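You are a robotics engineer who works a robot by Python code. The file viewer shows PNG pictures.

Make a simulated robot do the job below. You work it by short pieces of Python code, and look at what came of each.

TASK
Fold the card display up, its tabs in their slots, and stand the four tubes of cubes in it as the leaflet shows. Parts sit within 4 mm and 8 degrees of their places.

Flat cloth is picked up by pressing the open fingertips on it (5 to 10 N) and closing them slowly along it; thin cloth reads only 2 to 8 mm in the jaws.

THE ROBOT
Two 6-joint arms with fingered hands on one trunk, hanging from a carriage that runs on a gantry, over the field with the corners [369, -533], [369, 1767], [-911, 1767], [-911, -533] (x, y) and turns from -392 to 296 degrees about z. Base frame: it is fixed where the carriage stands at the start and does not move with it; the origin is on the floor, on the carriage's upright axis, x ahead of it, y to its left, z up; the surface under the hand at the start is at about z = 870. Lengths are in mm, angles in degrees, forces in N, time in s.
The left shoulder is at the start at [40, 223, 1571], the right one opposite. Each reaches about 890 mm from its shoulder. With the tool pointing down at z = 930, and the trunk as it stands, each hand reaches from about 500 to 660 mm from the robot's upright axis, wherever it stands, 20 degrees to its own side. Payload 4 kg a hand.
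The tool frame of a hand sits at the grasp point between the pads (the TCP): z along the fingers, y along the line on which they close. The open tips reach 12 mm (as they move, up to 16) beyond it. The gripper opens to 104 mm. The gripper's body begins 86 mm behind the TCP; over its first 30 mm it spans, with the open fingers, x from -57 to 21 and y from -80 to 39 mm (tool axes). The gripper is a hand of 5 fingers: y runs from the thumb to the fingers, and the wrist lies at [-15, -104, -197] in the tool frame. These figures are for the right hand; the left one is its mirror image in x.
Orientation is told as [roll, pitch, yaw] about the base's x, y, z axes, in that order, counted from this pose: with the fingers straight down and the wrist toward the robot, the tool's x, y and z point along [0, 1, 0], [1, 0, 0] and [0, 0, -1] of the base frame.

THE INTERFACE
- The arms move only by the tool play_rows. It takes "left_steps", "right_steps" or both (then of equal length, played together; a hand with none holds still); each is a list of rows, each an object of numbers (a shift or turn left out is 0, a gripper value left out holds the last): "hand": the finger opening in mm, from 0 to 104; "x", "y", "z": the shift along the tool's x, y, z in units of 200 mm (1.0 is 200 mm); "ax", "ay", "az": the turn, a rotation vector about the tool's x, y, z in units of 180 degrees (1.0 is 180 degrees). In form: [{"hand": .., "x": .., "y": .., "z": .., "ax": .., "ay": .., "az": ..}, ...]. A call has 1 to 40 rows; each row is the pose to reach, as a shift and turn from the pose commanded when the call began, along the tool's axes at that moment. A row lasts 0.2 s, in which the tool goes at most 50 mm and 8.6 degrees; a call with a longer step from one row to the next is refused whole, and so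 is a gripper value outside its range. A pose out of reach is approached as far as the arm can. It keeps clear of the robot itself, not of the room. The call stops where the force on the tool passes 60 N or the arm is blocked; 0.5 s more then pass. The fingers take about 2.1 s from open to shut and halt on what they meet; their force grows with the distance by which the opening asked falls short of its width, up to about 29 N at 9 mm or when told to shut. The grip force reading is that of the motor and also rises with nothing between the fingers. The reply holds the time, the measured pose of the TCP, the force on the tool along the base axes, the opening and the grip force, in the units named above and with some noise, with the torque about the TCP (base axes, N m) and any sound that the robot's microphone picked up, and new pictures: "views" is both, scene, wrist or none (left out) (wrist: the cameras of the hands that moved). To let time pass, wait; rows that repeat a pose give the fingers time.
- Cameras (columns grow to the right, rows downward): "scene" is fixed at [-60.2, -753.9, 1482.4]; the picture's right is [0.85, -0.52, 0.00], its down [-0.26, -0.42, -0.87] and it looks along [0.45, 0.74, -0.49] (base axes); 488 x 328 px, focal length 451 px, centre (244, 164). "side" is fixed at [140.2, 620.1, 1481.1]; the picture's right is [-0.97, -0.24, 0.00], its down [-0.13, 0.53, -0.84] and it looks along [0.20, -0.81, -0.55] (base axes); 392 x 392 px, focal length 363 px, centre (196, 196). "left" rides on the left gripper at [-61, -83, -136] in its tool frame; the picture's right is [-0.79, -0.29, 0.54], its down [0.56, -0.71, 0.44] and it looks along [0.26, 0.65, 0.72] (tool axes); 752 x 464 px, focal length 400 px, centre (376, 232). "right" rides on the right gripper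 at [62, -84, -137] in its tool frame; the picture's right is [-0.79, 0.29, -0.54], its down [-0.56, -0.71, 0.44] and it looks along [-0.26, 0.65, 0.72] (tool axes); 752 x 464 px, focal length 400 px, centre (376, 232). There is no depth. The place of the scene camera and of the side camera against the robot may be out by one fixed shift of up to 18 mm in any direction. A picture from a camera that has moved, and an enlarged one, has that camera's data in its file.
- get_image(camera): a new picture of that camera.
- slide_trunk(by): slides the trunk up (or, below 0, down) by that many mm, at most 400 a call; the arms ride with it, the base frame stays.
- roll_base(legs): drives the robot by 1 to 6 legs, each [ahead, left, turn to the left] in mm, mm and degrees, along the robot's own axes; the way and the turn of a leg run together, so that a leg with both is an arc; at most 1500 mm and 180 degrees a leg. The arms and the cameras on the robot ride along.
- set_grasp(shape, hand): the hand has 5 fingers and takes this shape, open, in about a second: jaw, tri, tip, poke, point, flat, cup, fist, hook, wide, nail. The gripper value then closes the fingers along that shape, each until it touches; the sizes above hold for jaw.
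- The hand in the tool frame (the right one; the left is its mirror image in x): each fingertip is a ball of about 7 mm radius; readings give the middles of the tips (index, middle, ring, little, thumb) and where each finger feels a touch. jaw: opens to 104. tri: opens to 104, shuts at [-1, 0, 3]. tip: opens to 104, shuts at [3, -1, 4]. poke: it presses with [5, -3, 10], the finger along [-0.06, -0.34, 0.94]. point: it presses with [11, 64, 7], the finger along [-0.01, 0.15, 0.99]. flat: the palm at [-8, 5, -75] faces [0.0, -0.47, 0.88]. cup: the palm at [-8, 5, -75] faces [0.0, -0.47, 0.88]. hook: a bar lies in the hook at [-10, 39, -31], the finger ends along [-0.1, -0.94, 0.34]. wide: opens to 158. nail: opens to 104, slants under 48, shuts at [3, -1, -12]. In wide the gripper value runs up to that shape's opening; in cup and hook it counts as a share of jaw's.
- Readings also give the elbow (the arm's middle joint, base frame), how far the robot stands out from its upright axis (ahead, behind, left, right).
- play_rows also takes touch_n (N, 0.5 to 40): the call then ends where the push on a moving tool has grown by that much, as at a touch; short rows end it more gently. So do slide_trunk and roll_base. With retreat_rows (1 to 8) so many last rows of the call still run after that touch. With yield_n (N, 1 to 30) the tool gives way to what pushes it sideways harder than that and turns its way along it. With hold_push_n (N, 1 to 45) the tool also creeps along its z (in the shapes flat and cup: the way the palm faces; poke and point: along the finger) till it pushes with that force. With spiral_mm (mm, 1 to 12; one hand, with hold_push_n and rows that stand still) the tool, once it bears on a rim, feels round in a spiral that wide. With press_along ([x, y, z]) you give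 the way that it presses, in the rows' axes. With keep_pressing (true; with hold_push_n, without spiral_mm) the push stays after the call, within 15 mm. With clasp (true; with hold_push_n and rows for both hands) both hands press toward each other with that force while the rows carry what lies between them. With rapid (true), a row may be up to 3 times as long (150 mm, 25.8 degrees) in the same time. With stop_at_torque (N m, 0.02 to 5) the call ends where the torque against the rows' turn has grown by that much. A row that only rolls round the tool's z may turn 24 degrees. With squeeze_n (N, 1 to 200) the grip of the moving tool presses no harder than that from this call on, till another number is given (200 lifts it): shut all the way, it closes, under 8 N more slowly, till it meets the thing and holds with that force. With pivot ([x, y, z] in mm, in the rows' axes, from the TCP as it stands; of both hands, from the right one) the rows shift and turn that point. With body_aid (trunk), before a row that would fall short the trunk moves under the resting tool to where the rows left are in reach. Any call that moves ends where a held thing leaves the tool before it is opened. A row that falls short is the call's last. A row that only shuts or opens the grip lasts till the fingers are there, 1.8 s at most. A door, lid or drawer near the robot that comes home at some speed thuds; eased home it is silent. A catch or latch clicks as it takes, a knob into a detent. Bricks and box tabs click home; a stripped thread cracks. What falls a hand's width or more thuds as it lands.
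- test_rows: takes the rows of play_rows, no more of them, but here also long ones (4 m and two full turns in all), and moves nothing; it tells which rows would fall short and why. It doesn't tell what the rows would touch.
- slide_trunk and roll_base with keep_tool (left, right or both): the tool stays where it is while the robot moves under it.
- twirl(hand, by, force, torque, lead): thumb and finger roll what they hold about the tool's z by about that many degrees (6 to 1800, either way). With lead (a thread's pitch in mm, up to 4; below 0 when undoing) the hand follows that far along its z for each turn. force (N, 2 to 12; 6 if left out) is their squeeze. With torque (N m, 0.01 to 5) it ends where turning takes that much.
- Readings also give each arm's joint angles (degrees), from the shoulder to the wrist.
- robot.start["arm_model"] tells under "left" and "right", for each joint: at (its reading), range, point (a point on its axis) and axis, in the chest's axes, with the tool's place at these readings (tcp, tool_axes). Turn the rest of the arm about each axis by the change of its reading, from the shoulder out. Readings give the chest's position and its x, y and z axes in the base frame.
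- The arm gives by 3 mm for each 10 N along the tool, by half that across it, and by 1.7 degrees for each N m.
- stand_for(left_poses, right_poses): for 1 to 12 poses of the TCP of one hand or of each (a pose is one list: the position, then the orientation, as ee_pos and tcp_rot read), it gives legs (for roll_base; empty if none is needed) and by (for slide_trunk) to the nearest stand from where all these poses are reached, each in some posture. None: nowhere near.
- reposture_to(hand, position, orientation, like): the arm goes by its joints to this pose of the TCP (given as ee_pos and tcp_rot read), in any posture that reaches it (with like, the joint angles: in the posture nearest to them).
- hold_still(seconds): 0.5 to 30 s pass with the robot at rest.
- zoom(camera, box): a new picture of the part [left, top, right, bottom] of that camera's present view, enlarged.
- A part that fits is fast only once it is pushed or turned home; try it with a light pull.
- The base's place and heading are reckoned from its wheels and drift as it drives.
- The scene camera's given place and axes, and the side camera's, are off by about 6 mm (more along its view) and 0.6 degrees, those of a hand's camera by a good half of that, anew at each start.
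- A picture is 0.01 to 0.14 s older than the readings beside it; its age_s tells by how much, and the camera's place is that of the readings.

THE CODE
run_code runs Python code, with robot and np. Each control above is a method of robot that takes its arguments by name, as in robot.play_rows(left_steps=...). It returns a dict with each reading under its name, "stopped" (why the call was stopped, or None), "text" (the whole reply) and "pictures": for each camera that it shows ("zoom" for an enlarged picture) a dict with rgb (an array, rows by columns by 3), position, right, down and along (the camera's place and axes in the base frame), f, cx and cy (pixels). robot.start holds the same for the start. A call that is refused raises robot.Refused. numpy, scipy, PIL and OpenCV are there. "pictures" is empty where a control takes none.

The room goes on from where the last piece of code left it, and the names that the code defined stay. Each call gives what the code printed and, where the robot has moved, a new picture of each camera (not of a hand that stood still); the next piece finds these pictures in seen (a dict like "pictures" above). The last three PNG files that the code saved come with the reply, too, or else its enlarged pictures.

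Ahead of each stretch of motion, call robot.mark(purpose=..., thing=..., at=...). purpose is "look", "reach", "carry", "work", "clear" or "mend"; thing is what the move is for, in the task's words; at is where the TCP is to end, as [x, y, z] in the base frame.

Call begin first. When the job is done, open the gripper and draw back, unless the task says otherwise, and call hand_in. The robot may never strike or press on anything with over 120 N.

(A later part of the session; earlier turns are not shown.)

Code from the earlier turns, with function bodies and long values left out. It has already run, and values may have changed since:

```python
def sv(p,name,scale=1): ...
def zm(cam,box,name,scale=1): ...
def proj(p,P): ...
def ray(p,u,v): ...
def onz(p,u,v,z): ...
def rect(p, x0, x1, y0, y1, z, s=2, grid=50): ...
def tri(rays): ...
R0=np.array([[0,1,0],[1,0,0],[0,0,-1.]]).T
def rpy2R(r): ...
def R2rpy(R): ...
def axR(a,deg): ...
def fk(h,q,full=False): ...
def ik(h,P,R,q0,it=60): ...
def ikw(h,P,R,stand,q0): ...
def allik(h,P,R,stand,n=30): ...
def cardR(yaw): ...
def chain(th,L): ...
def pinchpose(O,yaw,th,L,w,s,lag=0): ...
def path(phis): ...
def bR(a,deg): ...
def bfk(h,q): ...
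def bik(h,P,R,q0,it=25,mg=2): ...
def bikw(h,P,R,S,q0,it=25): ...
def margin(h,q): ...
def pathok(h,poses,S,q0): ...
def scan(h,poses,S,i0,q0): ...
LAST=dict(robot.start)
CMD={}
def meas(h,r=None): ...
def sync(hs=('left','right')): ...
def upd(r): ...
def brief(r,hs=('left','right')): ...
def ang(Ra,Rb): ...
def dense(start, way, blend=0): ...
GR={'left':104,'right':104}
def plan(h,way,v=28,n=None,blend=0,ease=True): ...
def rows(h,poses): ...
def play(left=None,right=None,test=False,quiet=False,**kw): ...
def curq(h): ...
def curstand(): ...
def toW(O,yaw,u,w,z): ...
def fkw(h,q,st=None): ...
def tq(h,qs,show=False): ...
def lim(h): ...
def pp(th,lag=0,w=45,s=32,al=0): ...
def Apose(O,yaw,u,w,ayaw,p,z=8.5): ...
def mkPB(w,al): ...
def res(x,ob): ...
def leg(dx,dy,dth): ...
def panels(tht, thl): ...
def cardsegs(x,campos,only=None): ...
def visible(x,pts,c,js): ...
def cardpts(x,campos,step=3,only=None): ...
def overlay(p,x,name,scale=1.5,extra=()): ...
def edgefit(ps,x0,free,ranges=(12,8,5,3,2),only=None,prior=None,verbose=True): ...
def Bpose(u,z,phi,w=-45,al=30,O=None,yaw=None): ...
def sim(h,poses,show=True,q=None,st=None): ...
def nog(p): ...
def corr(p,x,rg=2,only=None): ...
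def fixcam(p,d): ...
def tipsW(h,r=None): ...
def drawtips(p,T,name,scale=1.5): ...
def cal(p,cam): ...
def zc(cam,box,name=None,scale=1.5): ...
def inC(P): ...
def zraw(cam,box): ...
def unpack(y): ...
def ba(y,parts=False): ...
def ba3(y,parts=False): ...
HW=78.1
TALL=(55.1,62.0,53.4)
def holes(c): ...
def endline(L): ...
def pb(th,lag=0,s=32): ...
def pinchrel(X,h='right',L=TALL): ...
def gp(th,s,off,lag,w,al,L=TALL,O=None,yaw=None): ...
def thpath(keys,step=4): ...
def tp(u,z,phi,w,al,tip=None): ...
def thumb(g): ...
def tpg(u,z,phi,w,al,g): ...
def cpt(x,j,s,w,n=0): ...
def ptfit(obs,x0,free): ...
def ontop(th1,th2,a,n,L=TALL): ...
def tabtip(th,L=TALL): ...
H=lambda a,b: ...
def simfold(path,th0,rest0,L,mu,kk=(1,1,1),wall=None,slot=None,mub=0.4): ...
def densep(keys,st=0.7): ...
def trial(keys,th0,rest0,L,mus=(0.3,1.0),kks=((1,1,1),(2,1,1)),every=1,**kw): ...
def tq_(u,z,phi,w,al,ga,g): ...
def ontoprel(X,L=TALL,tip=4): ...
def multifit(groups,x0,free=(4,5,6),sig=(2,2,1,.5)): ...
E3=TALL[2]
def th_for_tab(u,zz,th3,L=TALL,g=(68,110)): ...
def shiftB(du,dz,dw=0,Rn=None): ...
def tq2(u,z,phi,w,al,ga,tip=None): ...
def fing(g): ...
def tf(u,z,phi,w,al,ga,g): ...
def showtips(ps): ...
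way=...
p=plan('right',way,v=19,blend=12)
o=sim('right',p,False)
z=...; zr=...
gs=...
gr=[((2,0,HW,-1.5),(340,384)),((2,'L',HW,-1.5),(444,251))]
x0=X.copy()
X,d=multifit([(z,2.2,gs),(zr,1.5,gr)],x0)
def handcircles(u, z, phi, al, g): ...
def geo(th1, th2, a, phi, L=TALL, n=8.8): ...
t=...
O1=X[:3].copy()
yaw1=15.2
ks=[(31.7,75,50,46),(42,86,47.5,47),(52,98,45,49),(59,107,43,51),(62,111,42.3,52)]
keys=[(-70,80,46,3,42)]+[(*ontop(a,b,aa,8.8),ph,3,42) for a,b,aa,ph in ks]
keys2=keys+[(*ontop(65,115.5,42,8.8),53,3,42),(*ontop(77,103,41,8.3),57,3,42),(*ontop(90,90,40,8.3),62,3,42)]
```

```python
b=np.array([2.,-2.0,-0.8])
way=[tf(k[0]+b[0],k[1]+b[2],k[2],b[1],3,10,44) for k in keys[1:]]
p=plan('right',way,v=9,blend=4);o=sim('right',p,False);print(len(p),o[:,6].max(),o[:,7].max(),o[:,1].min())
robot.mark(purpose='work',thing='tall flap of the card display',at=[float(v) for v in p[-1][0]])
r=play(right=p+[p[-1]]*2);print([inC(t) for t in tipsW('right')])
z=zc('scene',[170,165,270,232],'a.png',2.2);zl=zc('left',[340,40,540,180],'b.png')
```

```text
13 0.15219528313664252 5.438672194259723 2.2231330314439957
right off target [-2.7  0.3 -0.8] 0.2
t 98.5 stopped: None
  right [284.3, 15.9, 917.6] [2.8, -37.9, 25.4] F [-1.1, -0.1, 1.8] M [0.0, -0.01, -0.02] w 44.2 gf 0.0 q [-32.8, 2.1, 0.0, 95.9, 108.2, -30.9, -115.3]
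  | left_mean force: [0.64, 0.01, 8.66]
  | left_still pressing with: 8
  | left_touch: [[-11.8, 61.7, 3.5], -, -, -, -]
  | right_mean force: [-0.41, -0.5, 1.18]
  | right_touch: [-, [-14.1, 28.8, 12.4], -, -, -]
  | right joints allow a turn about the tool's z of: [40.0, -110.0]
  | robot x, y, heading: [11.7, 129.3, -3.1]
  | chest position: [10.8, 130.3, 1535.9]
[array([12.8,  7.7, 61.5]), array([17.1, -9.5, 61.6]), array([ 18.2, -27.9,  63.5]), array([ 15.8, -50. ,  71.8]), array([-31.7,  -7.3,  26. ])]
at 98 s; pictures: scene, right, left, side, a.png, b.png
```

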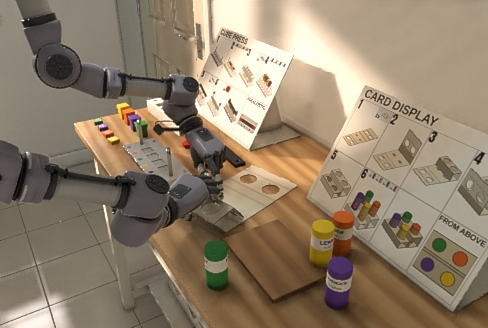

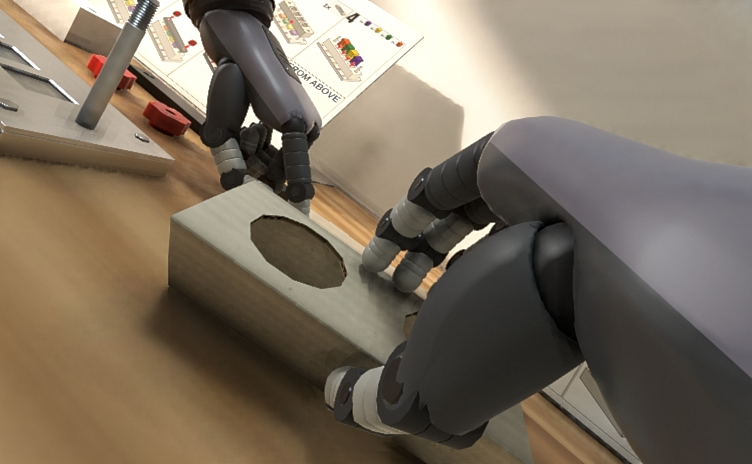

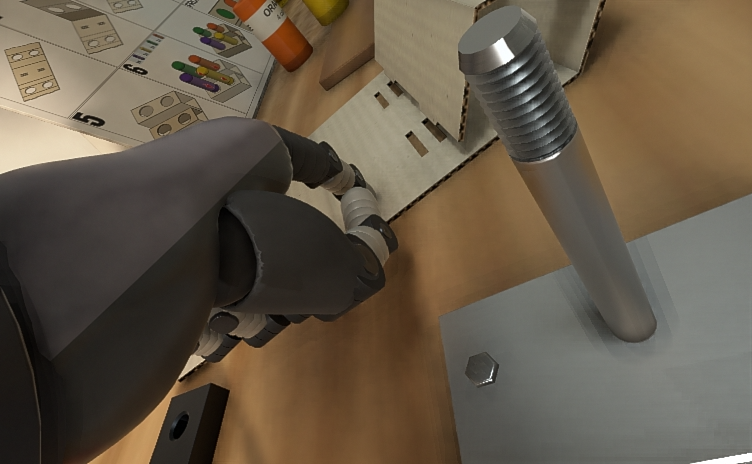

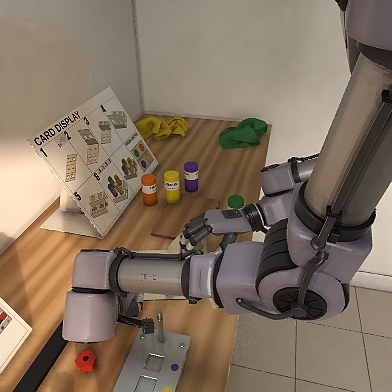

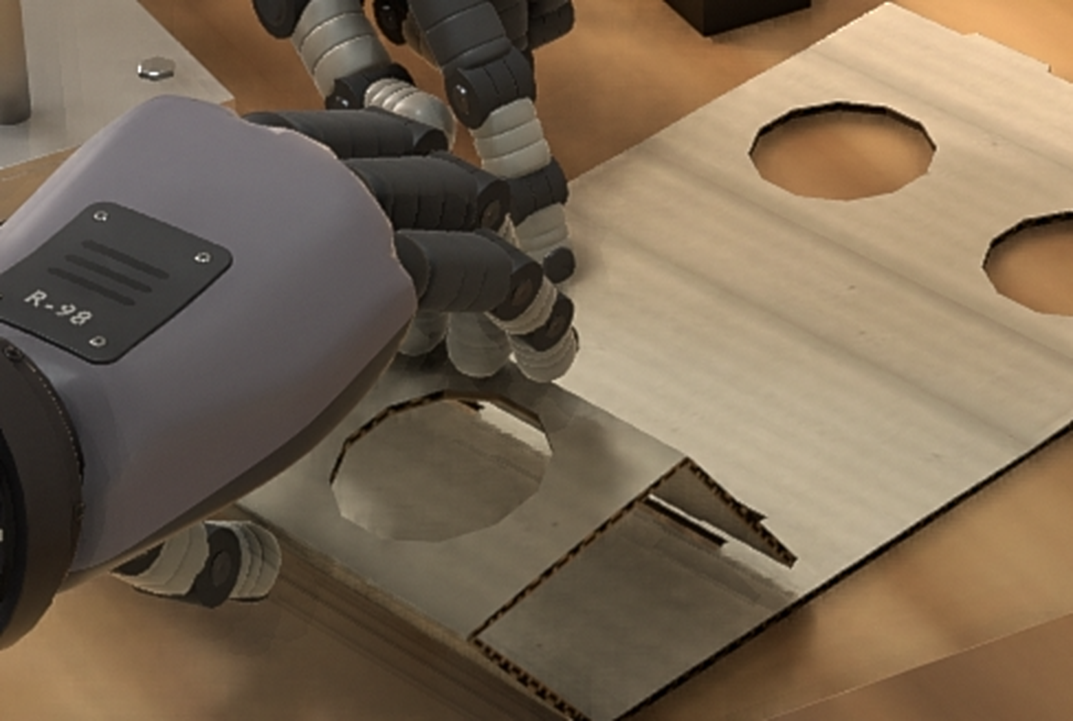

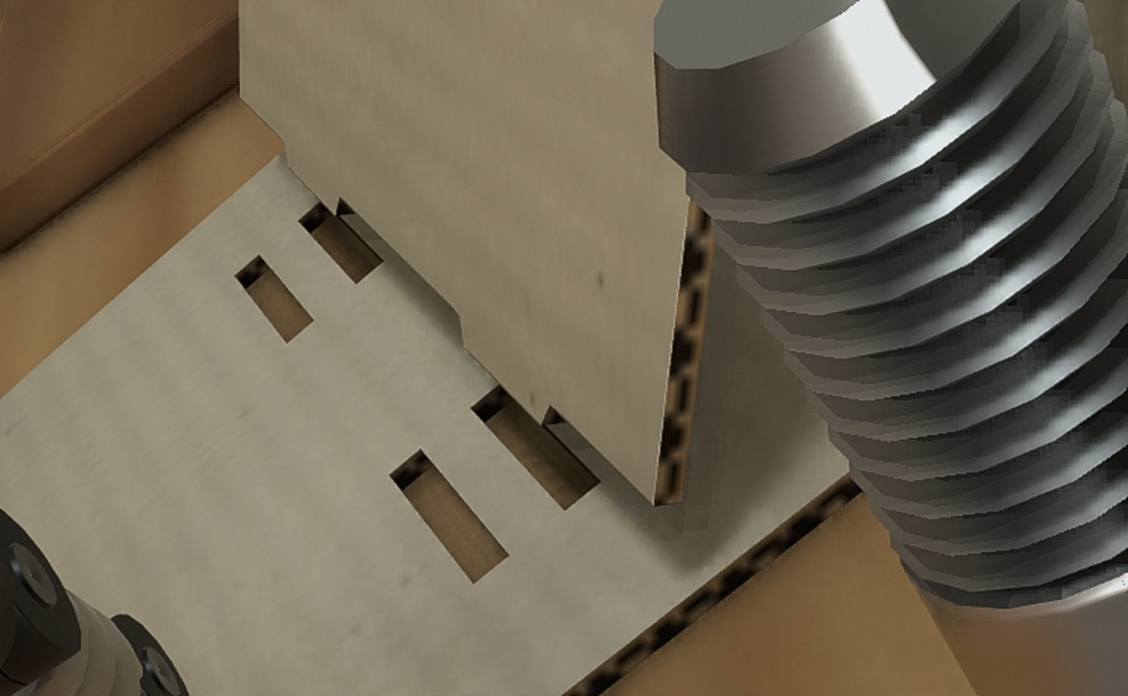

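```python
SLL=[((0,76.9,23.2,1.5),(388,476)),((0,72.2,23.2,1.5),(421,449)),((0,72.2,53.2,1.5),(509,555)),((0,76.9,53.2,1.5),(473,583)),((0,64.8,53.2,1.5),(564,510)),((0,60.1,53.2,1.5),(600,482)),((0,76.9,-53.2,1.5),(234,276)),((0,72.2,-23.2,1.5),(313,321)),((0,64.8,23.2,1.5),(470,408))]
gl=[((3,'L',HW,-1.5),(653,506)),((3,'L',HW,1.5),(681,502)),((3,'L',-HW,-1.5),(240,96)),((3,E3+3,50.5,-1.5),(541,425)),((3,E3+3,26,-1.5),(464,347)),((3,E3+3,-26,-1.5),(336,215))]+SLL
gs=[((2,0,-HW,-1.5),(471,637)),((2,'L',-HW,-1.5),(688,456)),((3,'L',-HW,0),(794,562)),((0,76.9,-53.2,1.5),(766,519))]
zr=cal(seen['right'],'right');gr=[((2,0,HW,-1.5),(170,215)),((2,'L',HW,-1.5),(255,180)),((1,0,HW,-1.5),(168,284))]
x0=X.copy();x0[:4]=[*O1,yaw1];x0[4:7]=[55,115,64]
X,d=multifit([(zl,1.5,gl),(z,2.2,gs),(zr,1,gr)],x0)
def rel(X,L=TALL):
    pts,_=chain(X[4:7],L);e1=pts[1]/L[0];e2=(pts[2]-pts[1])/L[1];T=[(cardR(X[3]).T@(t-X[:3])) for t in tipsW('right')]
    f=[(round(float((t[[0,2]]-pts[1])@e2),1),round(float((t[[0,2]]-pts[1])@[-e2[1],e2[0]]),1),round(t[1])) for t in T[:3]];t=T[4][[0,2]]
    print('fingers (a,n,w)',f,'thumb (s,n)',round(float(t@e1),1),round(float(t@[-e1[1],e1[0]]),1),'tab',tabtip(X[4:7],L))
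rel(X);print(LAST['right_fingertips'])
```

```text
multifit [293.3, 23.1, 871.3, 15.2, 50.8, 118.9, 63.1, 0.0, 0.0, 0.0] offs [[0.1, -4.8, -1.5, 0.1], [-0.6, -0.6, -0.4, 0.7], [1.5, -0.8, -0.1, -0.5]] rms 0.74 max 2.4
fingers (a,n,w) [(50.3, 9.9, 8), (54.5, 9.2, -9), (55.9, 10.9, -28)] thumb (s,n) 40.2 8.1 tab [60.3  8.9]
[[7.8, 29.2, 3.9], [-9.9, 30.2, 3.7], [-28.1, 29.6, -0.1], [-48.9, 29.8, -11.5], [0.9, -29.3, 3.0]]
at 98 s; pictures: none, as the robot has not moved
```

```python
def two(th1,th2,phi,L=TALL,nf=9.2,nt=8.1,al=3,ga=10,w=None,tf_=None,tt_=None):
    tf_=np.array(LAST['right_fingertips'][1]) if tf_ is None else tf_;tt_=np.array(LAST['right_fingertips'][4]) if tt_ is None else tt_
    Rc_=axR([0,0,1],ga)@axR([0,1,0],phi-90)@R0@axR([0,1,0],al);F=(Rc_@tf_)[[0,2]];T=(Rc_@tt_)[[0,2]]
    pts,_=chain((th1,th2,0),L);e1=pts[1]/L[0];e2=(pts[2]-pts[1])/L[1];n1=np.array([-e1[1],e1[0]]);n2=np.array([-e2[1],e2[0]])
    q=np.linalg.solve(np.array([n1,n2]),[nt-T@n1,nf-(F-pts[1])@n2])
    return q,Rc_,dict(a=round(float((q+F-pts[1])@e2),1),s=round(float((q+T)@e1),1))
q0,_,inf=two(X[4],X[5],52);cm=inC(CMD['right'][0]);print(q0,cm,inf)
def twopose(th1,th2,phi,dz=0,**k):
    q,Rc_,inf=two(th1,th2,phi,**k);print((round(th1,1),round(th2,1),phi),q,inf)
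    return toW(O1,yaw1,cm[0]+q[0]-q0[0],cm[1],cm[2]+q[1]-q0[1]+dz),cardR(yaw1)@Rc_,GR['right']
way=[twopose(*th_for_tab(62,5,63),52),twopose(*th_for_tab(62.3,0,63),52,-1.2)]
p=plan('right',way,v=2.5,blend=1)
r=play(right=p+[p[-1]]*2);print([inC(t) for t in tipsW('right')])
z=zc('scene',[170,165,270,232],'a.png',2.2);zl=zc('left',[340,40,540,180],'b.png')
```

```text
[-10.5  46.3] [-8.1 -5.6 47.1] {'a': 54.6, 's': 40.0}
(np.float64(56.7), np.float64(117.5), 52) [-5.1 45.4] {'a': 54.1, 's': 35.4}
(np.float64(61.4), np.float64(117.4), 52) [-0.7 43.4] {'a': 53.6, 's': 30.7}
right off target [-4.9  0.9  1.9] 0.3
t 100.8 stopped: None
  right [291.6, 19.0, 916.3] [2.6, -38.0, 25.4] F [-3.2, -2.0, 3.9] M [0.0, -0.09, 0.0] w 44.3 gf 0.1 q [-31.5, 1.5, 0.0, 94.6, 107.7, -31.0, -115.3]
  | left_mean force: [0.54, 0.18, 8.91]
  | left_still pressing with: 8
  | left_touch: [[-12.3, 63.2, 3.6], -, -, -, -]
  | right_mean force: [-3.25, -1.21, 4.03]
  | right_touch: [-, [-14.1, 28.3, 12.7], -, -, [-1.2, -24.6, 4.2]]
  | right joints allow a turn about the tool's z of: [40.0, -110.0]
  | robot x, y, heading: [11.6, 129.3, -3.1]
  | chest position: [11.3, 131.1, 1535.8]
[array([20.7,  8.8, 60.2]), array([24.9, -8.4, 60.3]), array([ 25.9, -26.9,  62.3]), array([ 23.5, -49. ,  70.7]), array([-24.4,  -7.2,  24.5])]
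at 101 s; pictures: scene, right, side, a.png, b.png
```

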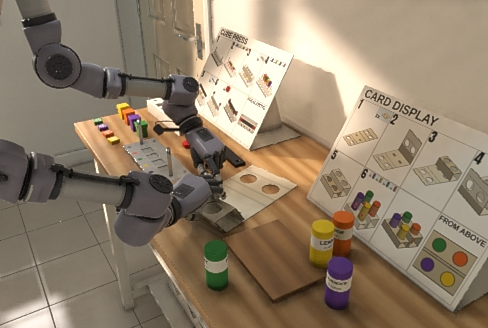

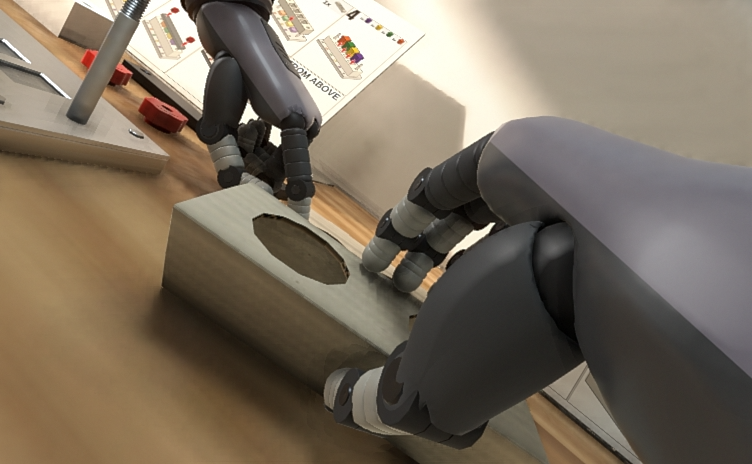

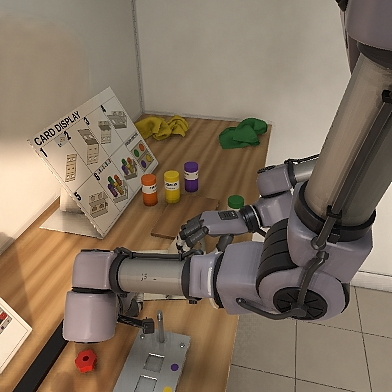

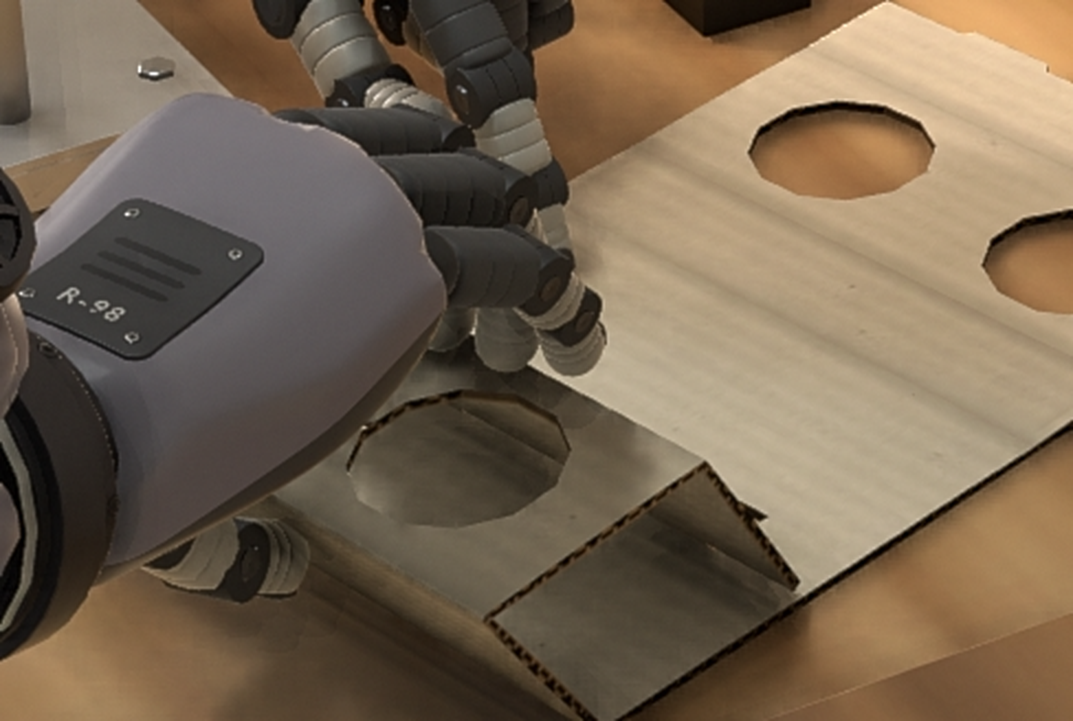

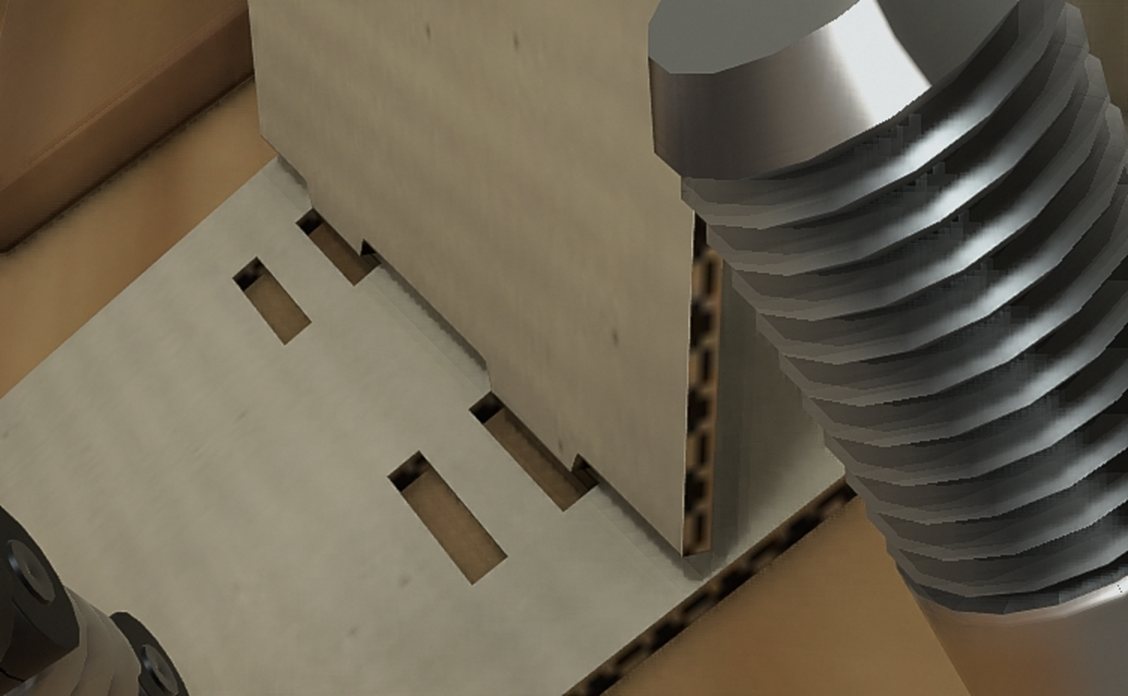

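```python
p=plan('right',[shiftB(4.5,0)],v=1.5,ease=False)
r=play(right=p+[p[-1]]*2);print([inC(t) for t in tipsW('right')])
z=zc('scene',[170,165,270,232],'a.png',2.2);zl=zc('left',[340,40,540,180],'b.png')
```

```text
right off target [-4.2  0.1 -0.8] 0.3
t 102.5 stopped: None
  right [296.6, 19.4, 913.6] [2.9, -37.7, 25.3] F [-2.7, -1.2, 0.0] M [-0.02, 0.07, 0.02] w 45.4 gf 0.1 q [-30.9, 1.0, 0.0, 94.7, 105.5, -30.8, -113.5]
  | left_mean force: [1.01, 0.21, 8.14]
  | left_still pressing with: 8
  | left_touch: [[-12.7, 62.0, 4.2], -, -, -, -]
  | right_mean force: [-3.25, -1.35, 0.93]
  | right_touch: [-, [-15.1, 26.7, 11.9], -, -, [-0.7, -25.0, 4.0]]
  | right joints allow a turn about the tool's z of: [40.0, -110.0]
  | robot x, y, heading: [11.6, 129.3, -3.1]
  | chest position: [11.3, 131.1, 1535.8]
  | heard: click, click
[array([25.7,  7.9, 57.4]), array([27.9, -9.9, 57.1]), array([ 31. , -27.8,  59.4]), array([ 28.7, -49.9,  67.7]), array([-19.6,  -8.1,  21.9])]
at 103 s; pictures: scene, right, side, a.png, b.png
```

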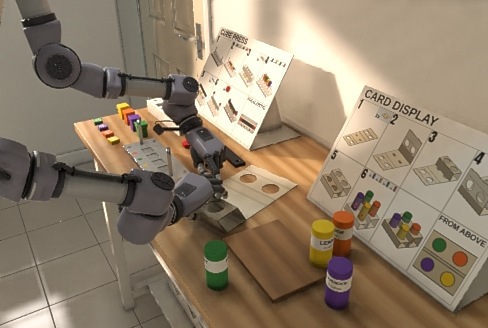

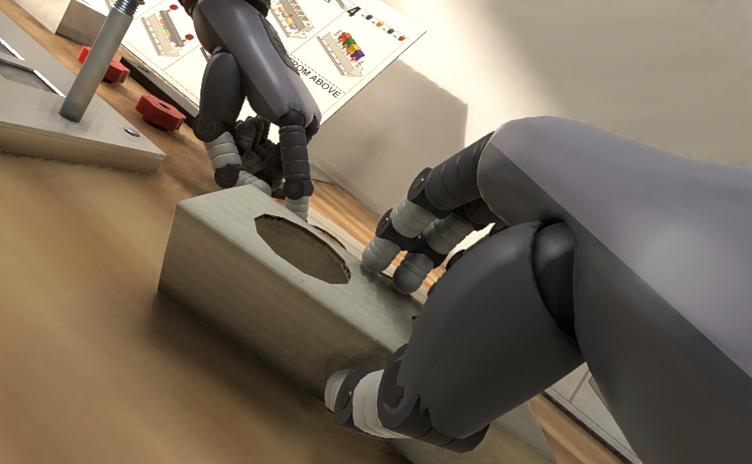

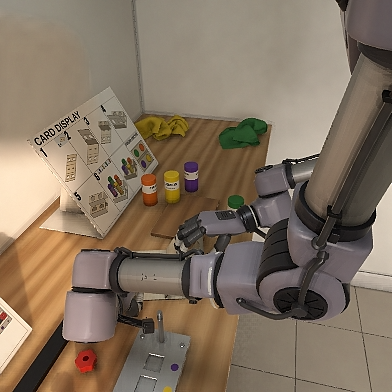

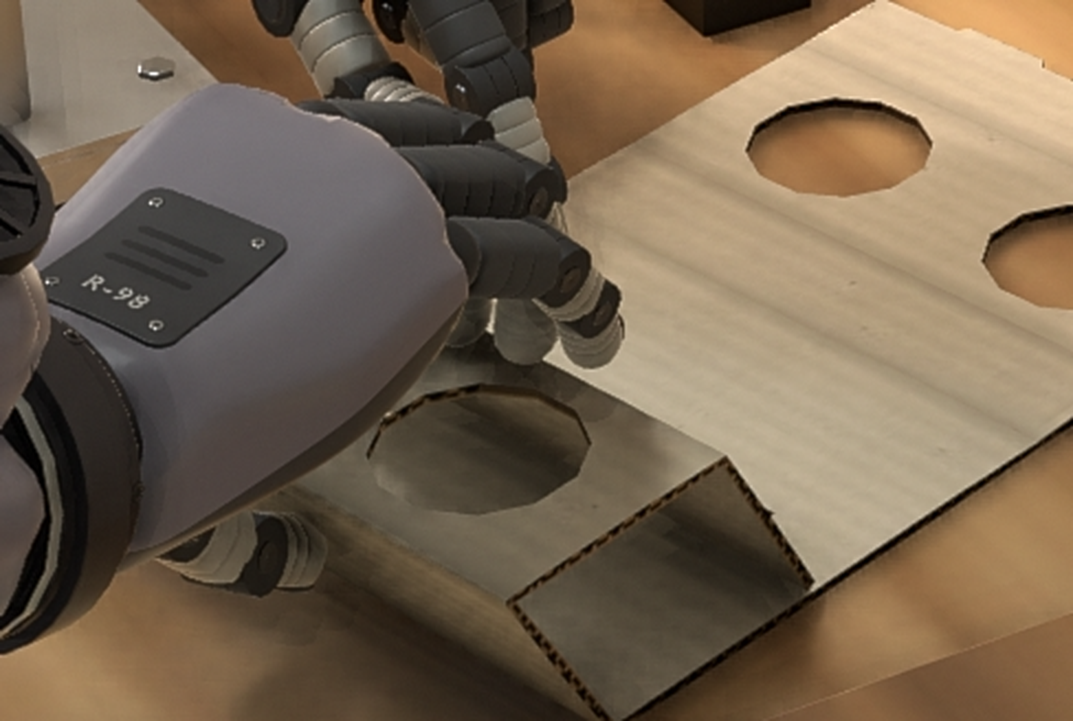

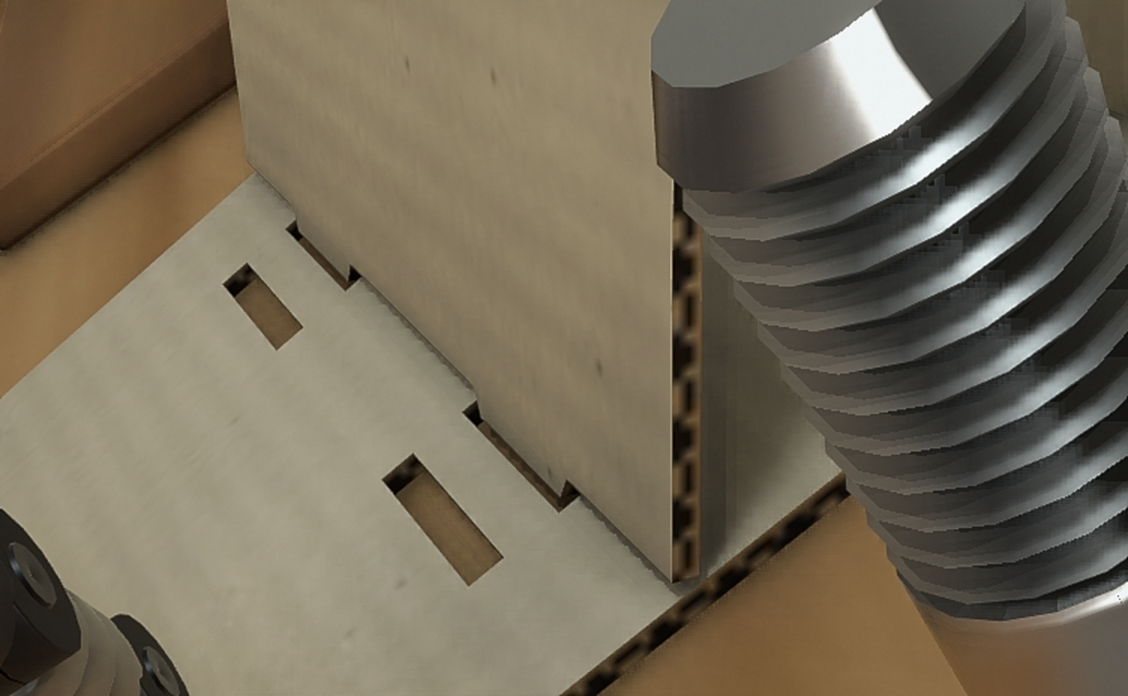

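```python
SLL=[((0,76.9,23.2,1.5),(382,483)),((0,72.2,23.2,1.5),(414,453)),((0,72.2,53.2,1.5),(503,558)),((0,76.9,53.2,1.5),(469,586)),((0,64.8,53.2,1.5),(560,511)),((0,76.9,-53.2,1.5),(222,285)),((0,72.2,-23.2,1.5),(303,327)),((0,64.8,23.2,1.5),(462,412))]
gl=[((3,'L',HW,-1.5),(672,583)),((3,'L',HW,1.5),(700,576)),((3,'L',-HW,-1.5),(248,163))]+SLL
gs=[((2,0,-HW,-1.5),(508,601)),((2,'L',-HW,-1.5),(725,454)),((3,'L',-HW,0),(812,585)),((6,'L',HW,1.5),(882,-2))]
zr=cal(seen['right'],'right');gr=[((2,0,HW,-1.5),(176,203)),((1,0,HW,-1.5),(157,289))]
x0=X.copy();x0[:4]=[294.5,22.5,871.3,16];x0[4:7]=[63,117,63]
X,d=multifit([(zl,1.5,gl),(z,2.2,gs),(zr,1,gr)],x0);X[:4]+=d[1:].mean(0)*[1,1,0,1];rel(X);O1=X[:3].copy();yaw1=X[3]
q0,_,inf=two(X[4],X[5],52.3);cm=inC(meas('right')[0]);print(q0,cm,inf);CMD['right']=(CMD['right'][0],CMD['right'][1]);cmw=cm.copy();cm=inC(CMD['right'][0])
way=[twopose(t,180-t,ph) for t,ph in ((72,56),(81,61),(90,65),(98,68),(106,70))]
p=plan('right',way,v=5,blend=2);o=sim('right',p,False);print(len(p),o[:,6].max(),o[:,7].max(),o[:,1].min())
```

```text
multifit [294.5, 22.5, 871.3, 16.0, 58.3, 120.4, 60.2, 0.0, 0.0, 0.0] offs [[0.8, -5.3, -1.6, 0.3], [0.7, -0.6, 0.4, 0.4], [2.2, -0.2, -0.2, -0.1]] rms 0.85 max 2.7
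fingers (a,n,w) [(52.7, 9.3, 9), (54.7, 8.9, -9), (57.5, 11.1, -27)] thumb (s,n) 30.2 7.2 tab [62.2  0.1]
[-1.4 42.6] [-0.2 -2.7 42.3] {'a': 53.5, 's': 31.1}
(72, 108, 56) [ 5.  48.4] {'a': 48.6, 's': 33.7}
(81, 99, 61) [10.8 52.7] {'a': 47.0, 's': 37.6}
(90, 90, 65) [17.6 55.3] {'a': 45.9, 's': 40.2}
(98, 82, 68) [24.3 56.1] {'a': 45.3, 's': 41.8}
(106, 74, 70) [30.8 55.5] {'a': 44.6, 's': 42.2}
21 32.97918646631424 4.966664931089113 -10.0
at 103 s; pictures: none, as the robot has not moved
```

```python
def twopose(th1,th2,phi,dz=0,wm=None,**k):
    q,Rc_,inf=two(th1,th2,phi,**k);print((round(th1,1),round(th2,1),phi),q,inf)
    w=cm[1] if wm is None else wm-(Rc_@np.array(LAST['right_fingertips'][1]))[1]
    return toW(O1,yaw1,cm[0]+q[0]-q0[0],w,cm[2]+q[1]-q0[1]+dz),cardR(yaw1)@Rc_,GR['right']
way=[twopose(t,180-t,ph,wm=-10,al=al,ga=ga) for t,ph,al,ga in ((72,55,5,11),(81,58,7,13),(90,61,9,16),(98,63,10,19),(106,64,11,22))]
p=plan('right',way,v=5,blend=2);o=sim('right',p,False);print(len(p),o[:,6].max(),o[:,7].max(),o[:,1].min());showtips(way[-1:])
if o[:,6].max()<1 and o[:,1].min()>-8.5:
    robot.mark(purpose='work',thing='tall step of the card display',at=[float(v) for v in p[-1][0]])
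    dn=CMD['right'][1].T@np.array([0,0,-1.])
    r=play(right=p+[p[-1]]*2,hold_push_n=5,press_along=[float(v) for v in dn]);print([inC(t) for t in tipsW('right')])
    z=zc('scene',[170,165,270,232],'a.png',2.2);zl=zc('left',[340,40,540,180],'b.png')
```

```text
(72, 108, 55) [ 4.8 48.3] {'a': 48.4, 's': 33.1}
(81, 99, 58) [10.  51.9] {'a': 46.2, 's': 35.6}
(90, 90, 61) [16.1 54.3] {'a': 44.4, 's': 37.5}
(98, 82, 63) [21.7 54.8] {'a': 42.8, 's': 38.2}
(106, 74, 64) [26.8 53.9] {'a': 40.5, 's': 37.7}
25 0.19964280245417124 3.68498550873457 -0.7690830960495115
[[54.0, 6.0, 65.0], [62.0, -9.0, 62.0], [69.0, -26.0, 62.0], [72.0, -50.0, 67.0], [9.0, -21.0, 39.0]]
right off target [-2.7 -2.6 -9.1] 0.6
t 108.5 stopped: None
  right [327.3, 17.2, 916.6] [10.8, -26.5, 37.9] F [-5.3, -7.8, 6.7] M [0.42, -0.28, -0.18] w 47.4 gf 9.3 q [-21.2, 0.8, 0.0, 96.6, 69.2, -48.6, -76.3]
  | left_mean force: [3.31, 3.24, 6.81]
  | left_still pressing with: 8
  | left_touch: [[-13.0, 63.7, 3.7], -, -, -, -]
  | right_mean force: [-5.27, -6.66, 6.35]
  | right_touch: [[11.0, 28.7, 10.5], [-8.6, 27.3, 5.7], [-27.8, 23.3, 1.6], -, [-0.9, -30.7, 3.3]]
  | right joints allow a turn about the tool's z of: [30.0, -120.0]
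  | robot x, y, heading: [11.6, 129.3, -3.1]
  | chest position: [11.4, 130.9, 1535.8]
[array([50.9,  4.5, 56.2]), array([ 60.4, -10.5,  53.8]), array([ 63.8, -28.8,  53.2]), array([ 66.9, -51.1,  58.3]), array([  0. , -24.4,  26.5])]
at 108 s; pictures: scene, right, left, side, a.png, b.png
```

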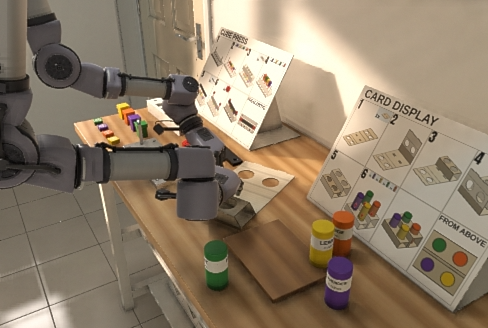

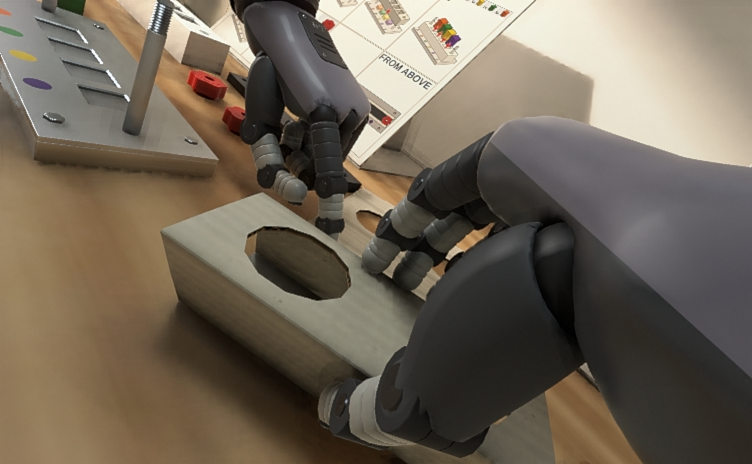

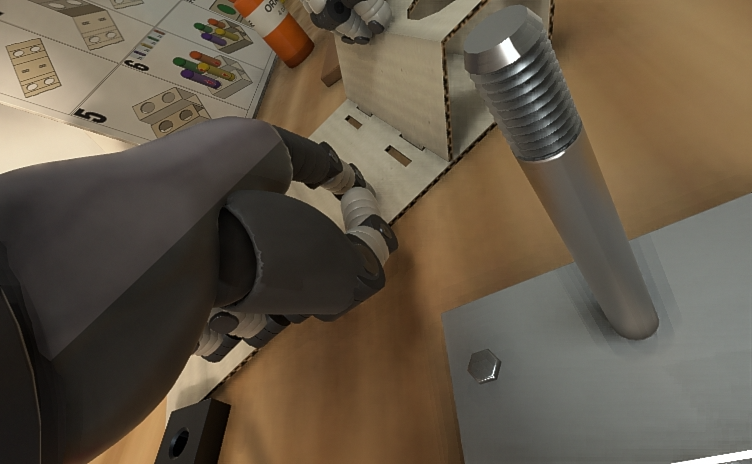

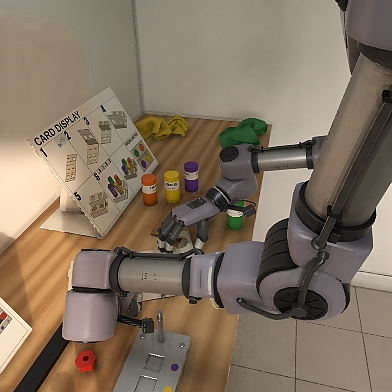

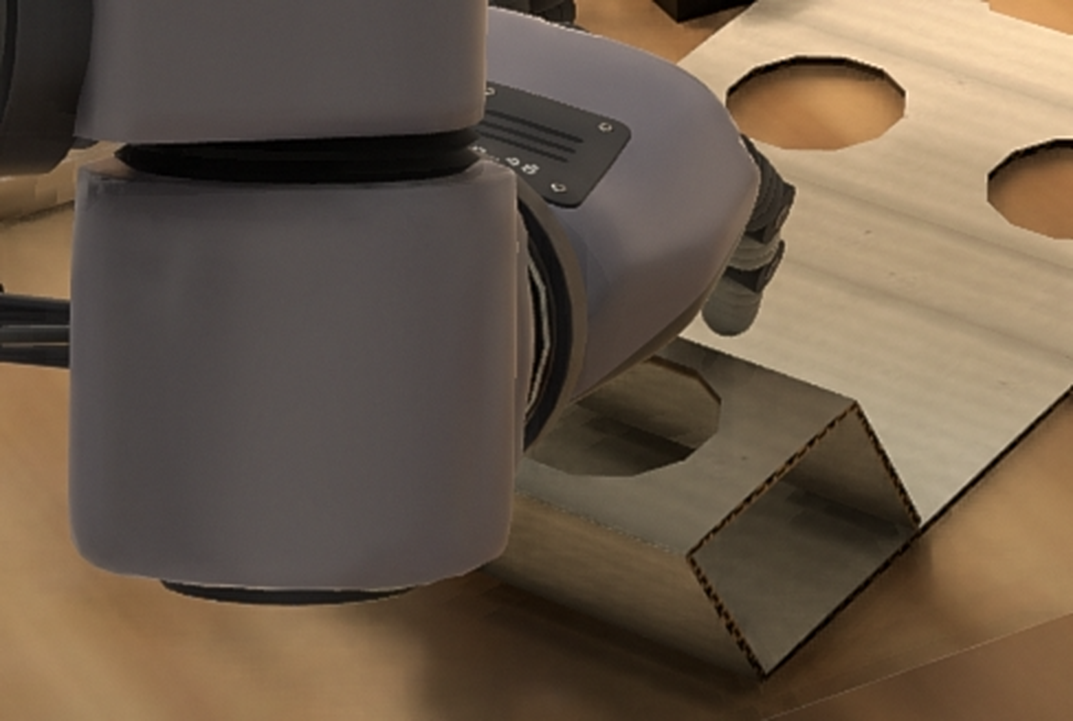

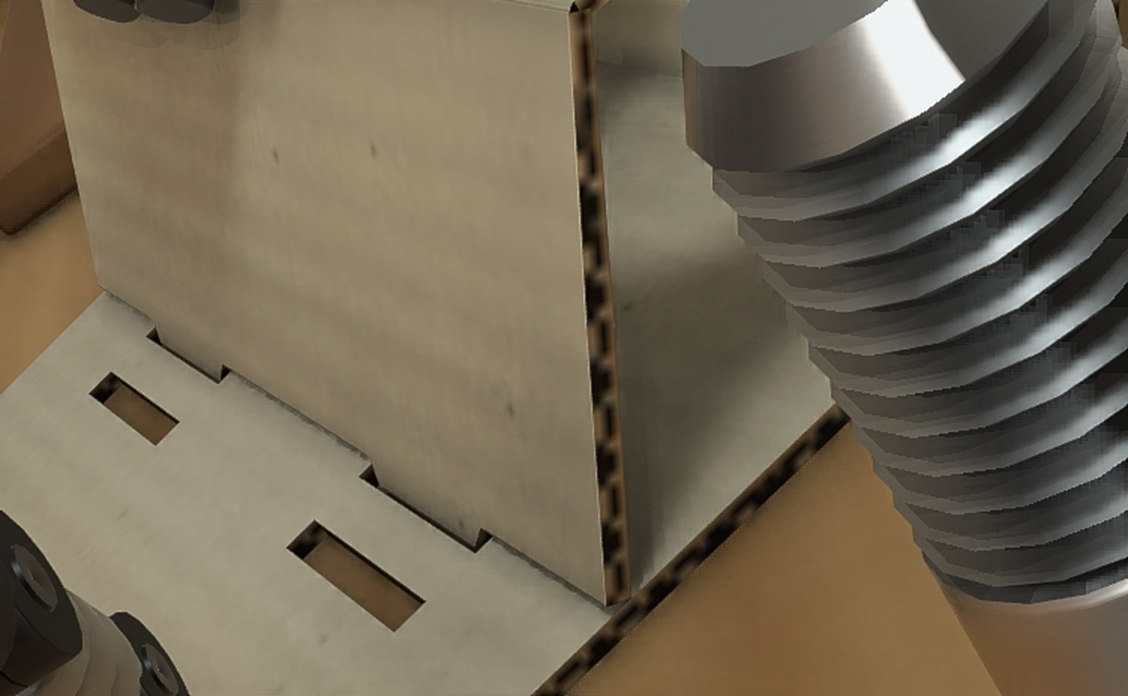

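```python
SLL=[((0,76.9,23.2,1.5),(286,548)),((0,72.2,23.2,1.5),(316,519)),((0,72.2,53.2,1.5),(425,601)),((0,76.9,53.2,1.5),(395,632)),((0,64.8,53.2,1.5),(476,552)),((0,76.9,-53.2,1.5),(89,394)),((0,72.2,-23.2,1.5),(179,422)),((0,64.8,23.2,1.5),(359,476))]
gl=[((3,'L',HW,-1.5),(606,605)),((3,'L',HW,1.5),(630,598)),((3,'L',-HW,-1.5),(100,285)),((3,0,HW,-1.5),(569,12))]+SLL
gs=[((2,0,-HW,-1.5),(687,554)),((2,'L',-HW,-1.5),(859,401)),((3,'L',-HW,0),(918,522)),((1,0,-HW,0),(765,677))]
zr=cal(seen['right'],'right');gr=[((2,0,HW,-1.5),(162,232)),((1,0,HW,-1.5),(179,299)),((2,'L',HW,-1.5),(263,192))]
x0=X.copy();x0[:4]=[316,12,871.3,27];x0[4:7]=[65,115,65]
X,d=multifit([(zl,1.5,gl),(z,2.2,gs),(zr,1,gr)],x0,sig=(8,8,1,4));X[:4]+=d[1:].mean(0)*[1,1,0,1];rel(X);print(X)
a=zc('scene',[190,130,310,210],'a.png',2.2);b=zc('side',[10,260,130,380],'b.png',2);c=zc('left',[110,320,330,464],'c.png',1.2)
print('far corners',cpt(X,6,'L',HW),cpt(X,6,'L',-HW),'H1',cpt(X,0,0,-HW))
```

```text
multifit [316.0, 12.0, 871.3, 27.0, 60.3, 118.7, 61.5, 0.0, 0.0, 0.0] offs [[1.7, 0.1, -0.9, -1.6], [1.9, 3.0, -0.1, -1.5], [3.4, 2.7, -0.3, -1.7]] rms 1.26 max 3.2
fingers (a,n,w) [(61.0, 7.2, 13), (68.0, 4.7, -4), (68.3, 4.1, -22)] thumb (s,n) 33.6 5.3 tab [62.5 -0.1]
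[318.7  14.8 871.3  25.4  60.3 118.7  61.5   0.    0.    0. ]
far corners [520.9 197.2 871.3] [587.9  56.1 871.3] H1 [352.1 -55.7 871.3]
at 108 s; pictures: a.png, b.png, c.png
```

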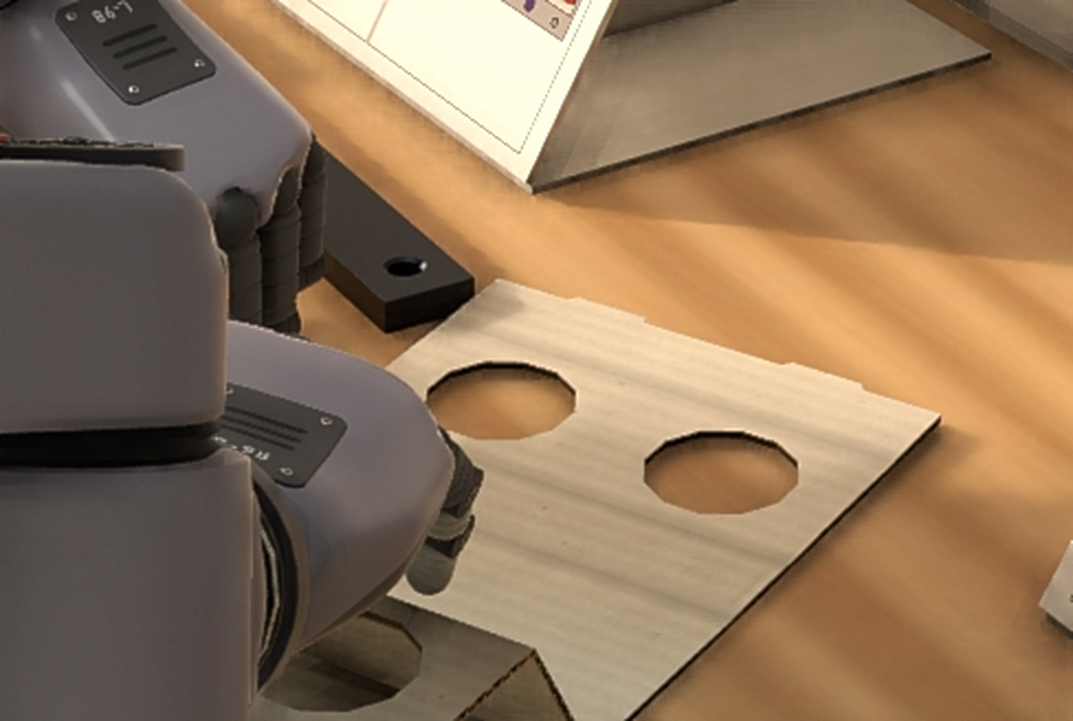

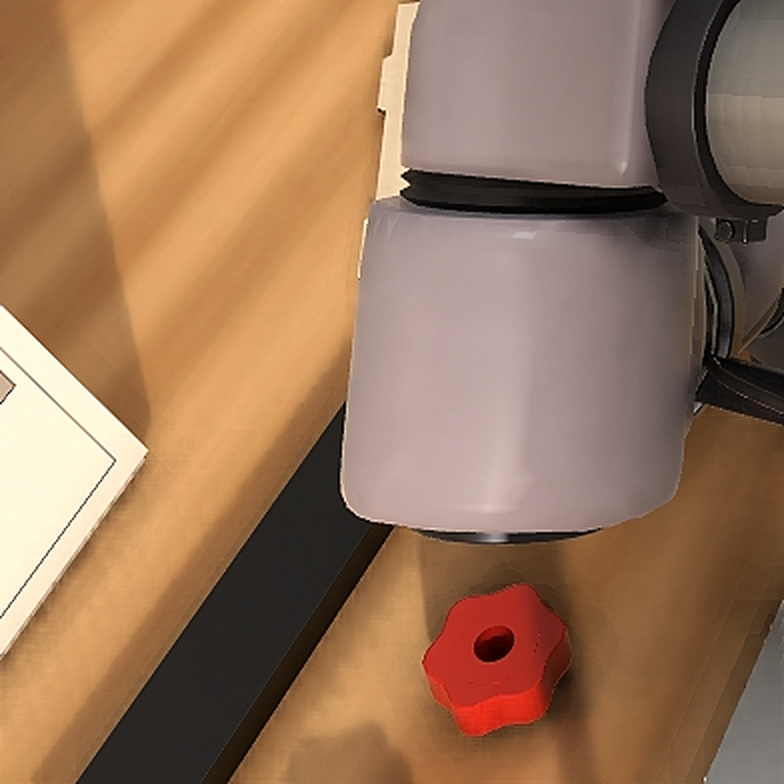

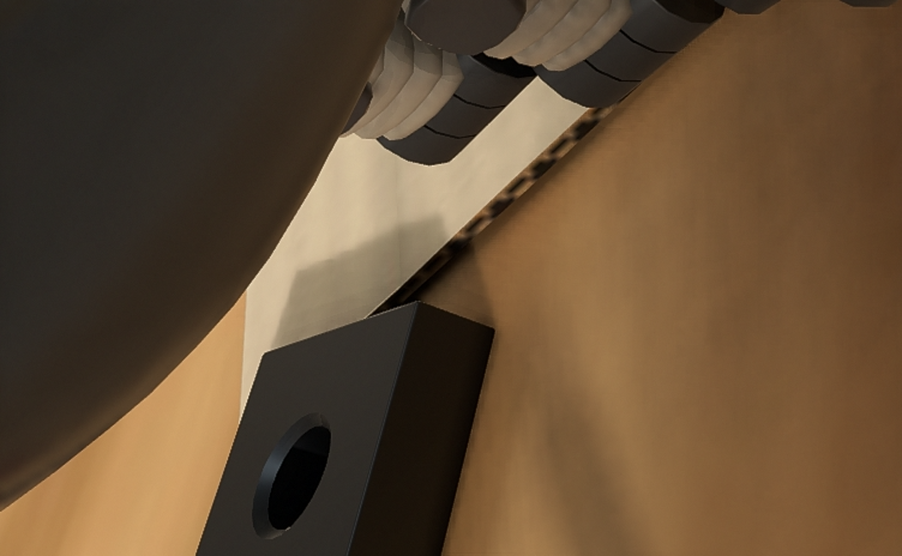

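```python
O1=X[:3].copy();yaw1=X[3];sync(('right',))
P_,R_=CMD['right'];Uw=cardR(yaw1)[:,0]
robot.mark(purpose='clear',thing='tall step of the card display',at=[float(v) for v in P_-Uw*8+[0,0,18]])
p=[(P_-Uw*a+[0,0,b],R_,g) for a,b,g in ((1,1,52),(2,3,60),(4,8,64),(7,14,64),(8,18,64),(8,18,64))]
r=play(right=p);print([inC(t) for t in tipsW('right')])
z=zc('scene',[170,165,270,232],'a.png',2.2);zl=zc('left',[340,40,540,180],'b.png')
```

```text
right off target [-0.5  3.2 -5.3] 0.9
t 110.2 stopped: None
  right [319.6, 17.0, 929.3] [10.7, -25.7, 38.3] F [-0.9, -0.3, -1.6] M [0.01, 0.05, -0.09] w 60.2 gf 8.5 q [-23.2, 0.6, 0.0, 101.0, 66.0, -49.8, -72.6]
  | left_still pressing with: 8
  | left_touch: [[-11.3, 63.3, 4.0], -, -, -, -]
  | right_touch: [[9.7, 33.5, 3.8], [-9.3, 28.1, 2.5], -, -, [-0.8, -34.0, 0.4]]
  | right joints allow a turn about the tool's z of: [30.0, -120.0]
  | robot x, y, heading: [11.6, 129.3, -3.1]
  | chest position: [11.5, 131.4, 1535.8]
[array([33.8, 18.8, 73.5]), array([37.5, -0. , 68.4]), array([ 40. , -18.8,  67.6]), array([ 41. , -42.5,  74.9]), array([-30.8,  -6.9,  38.4])]
at 110 s; pictures: scene, right, side, a.png, b.png
```

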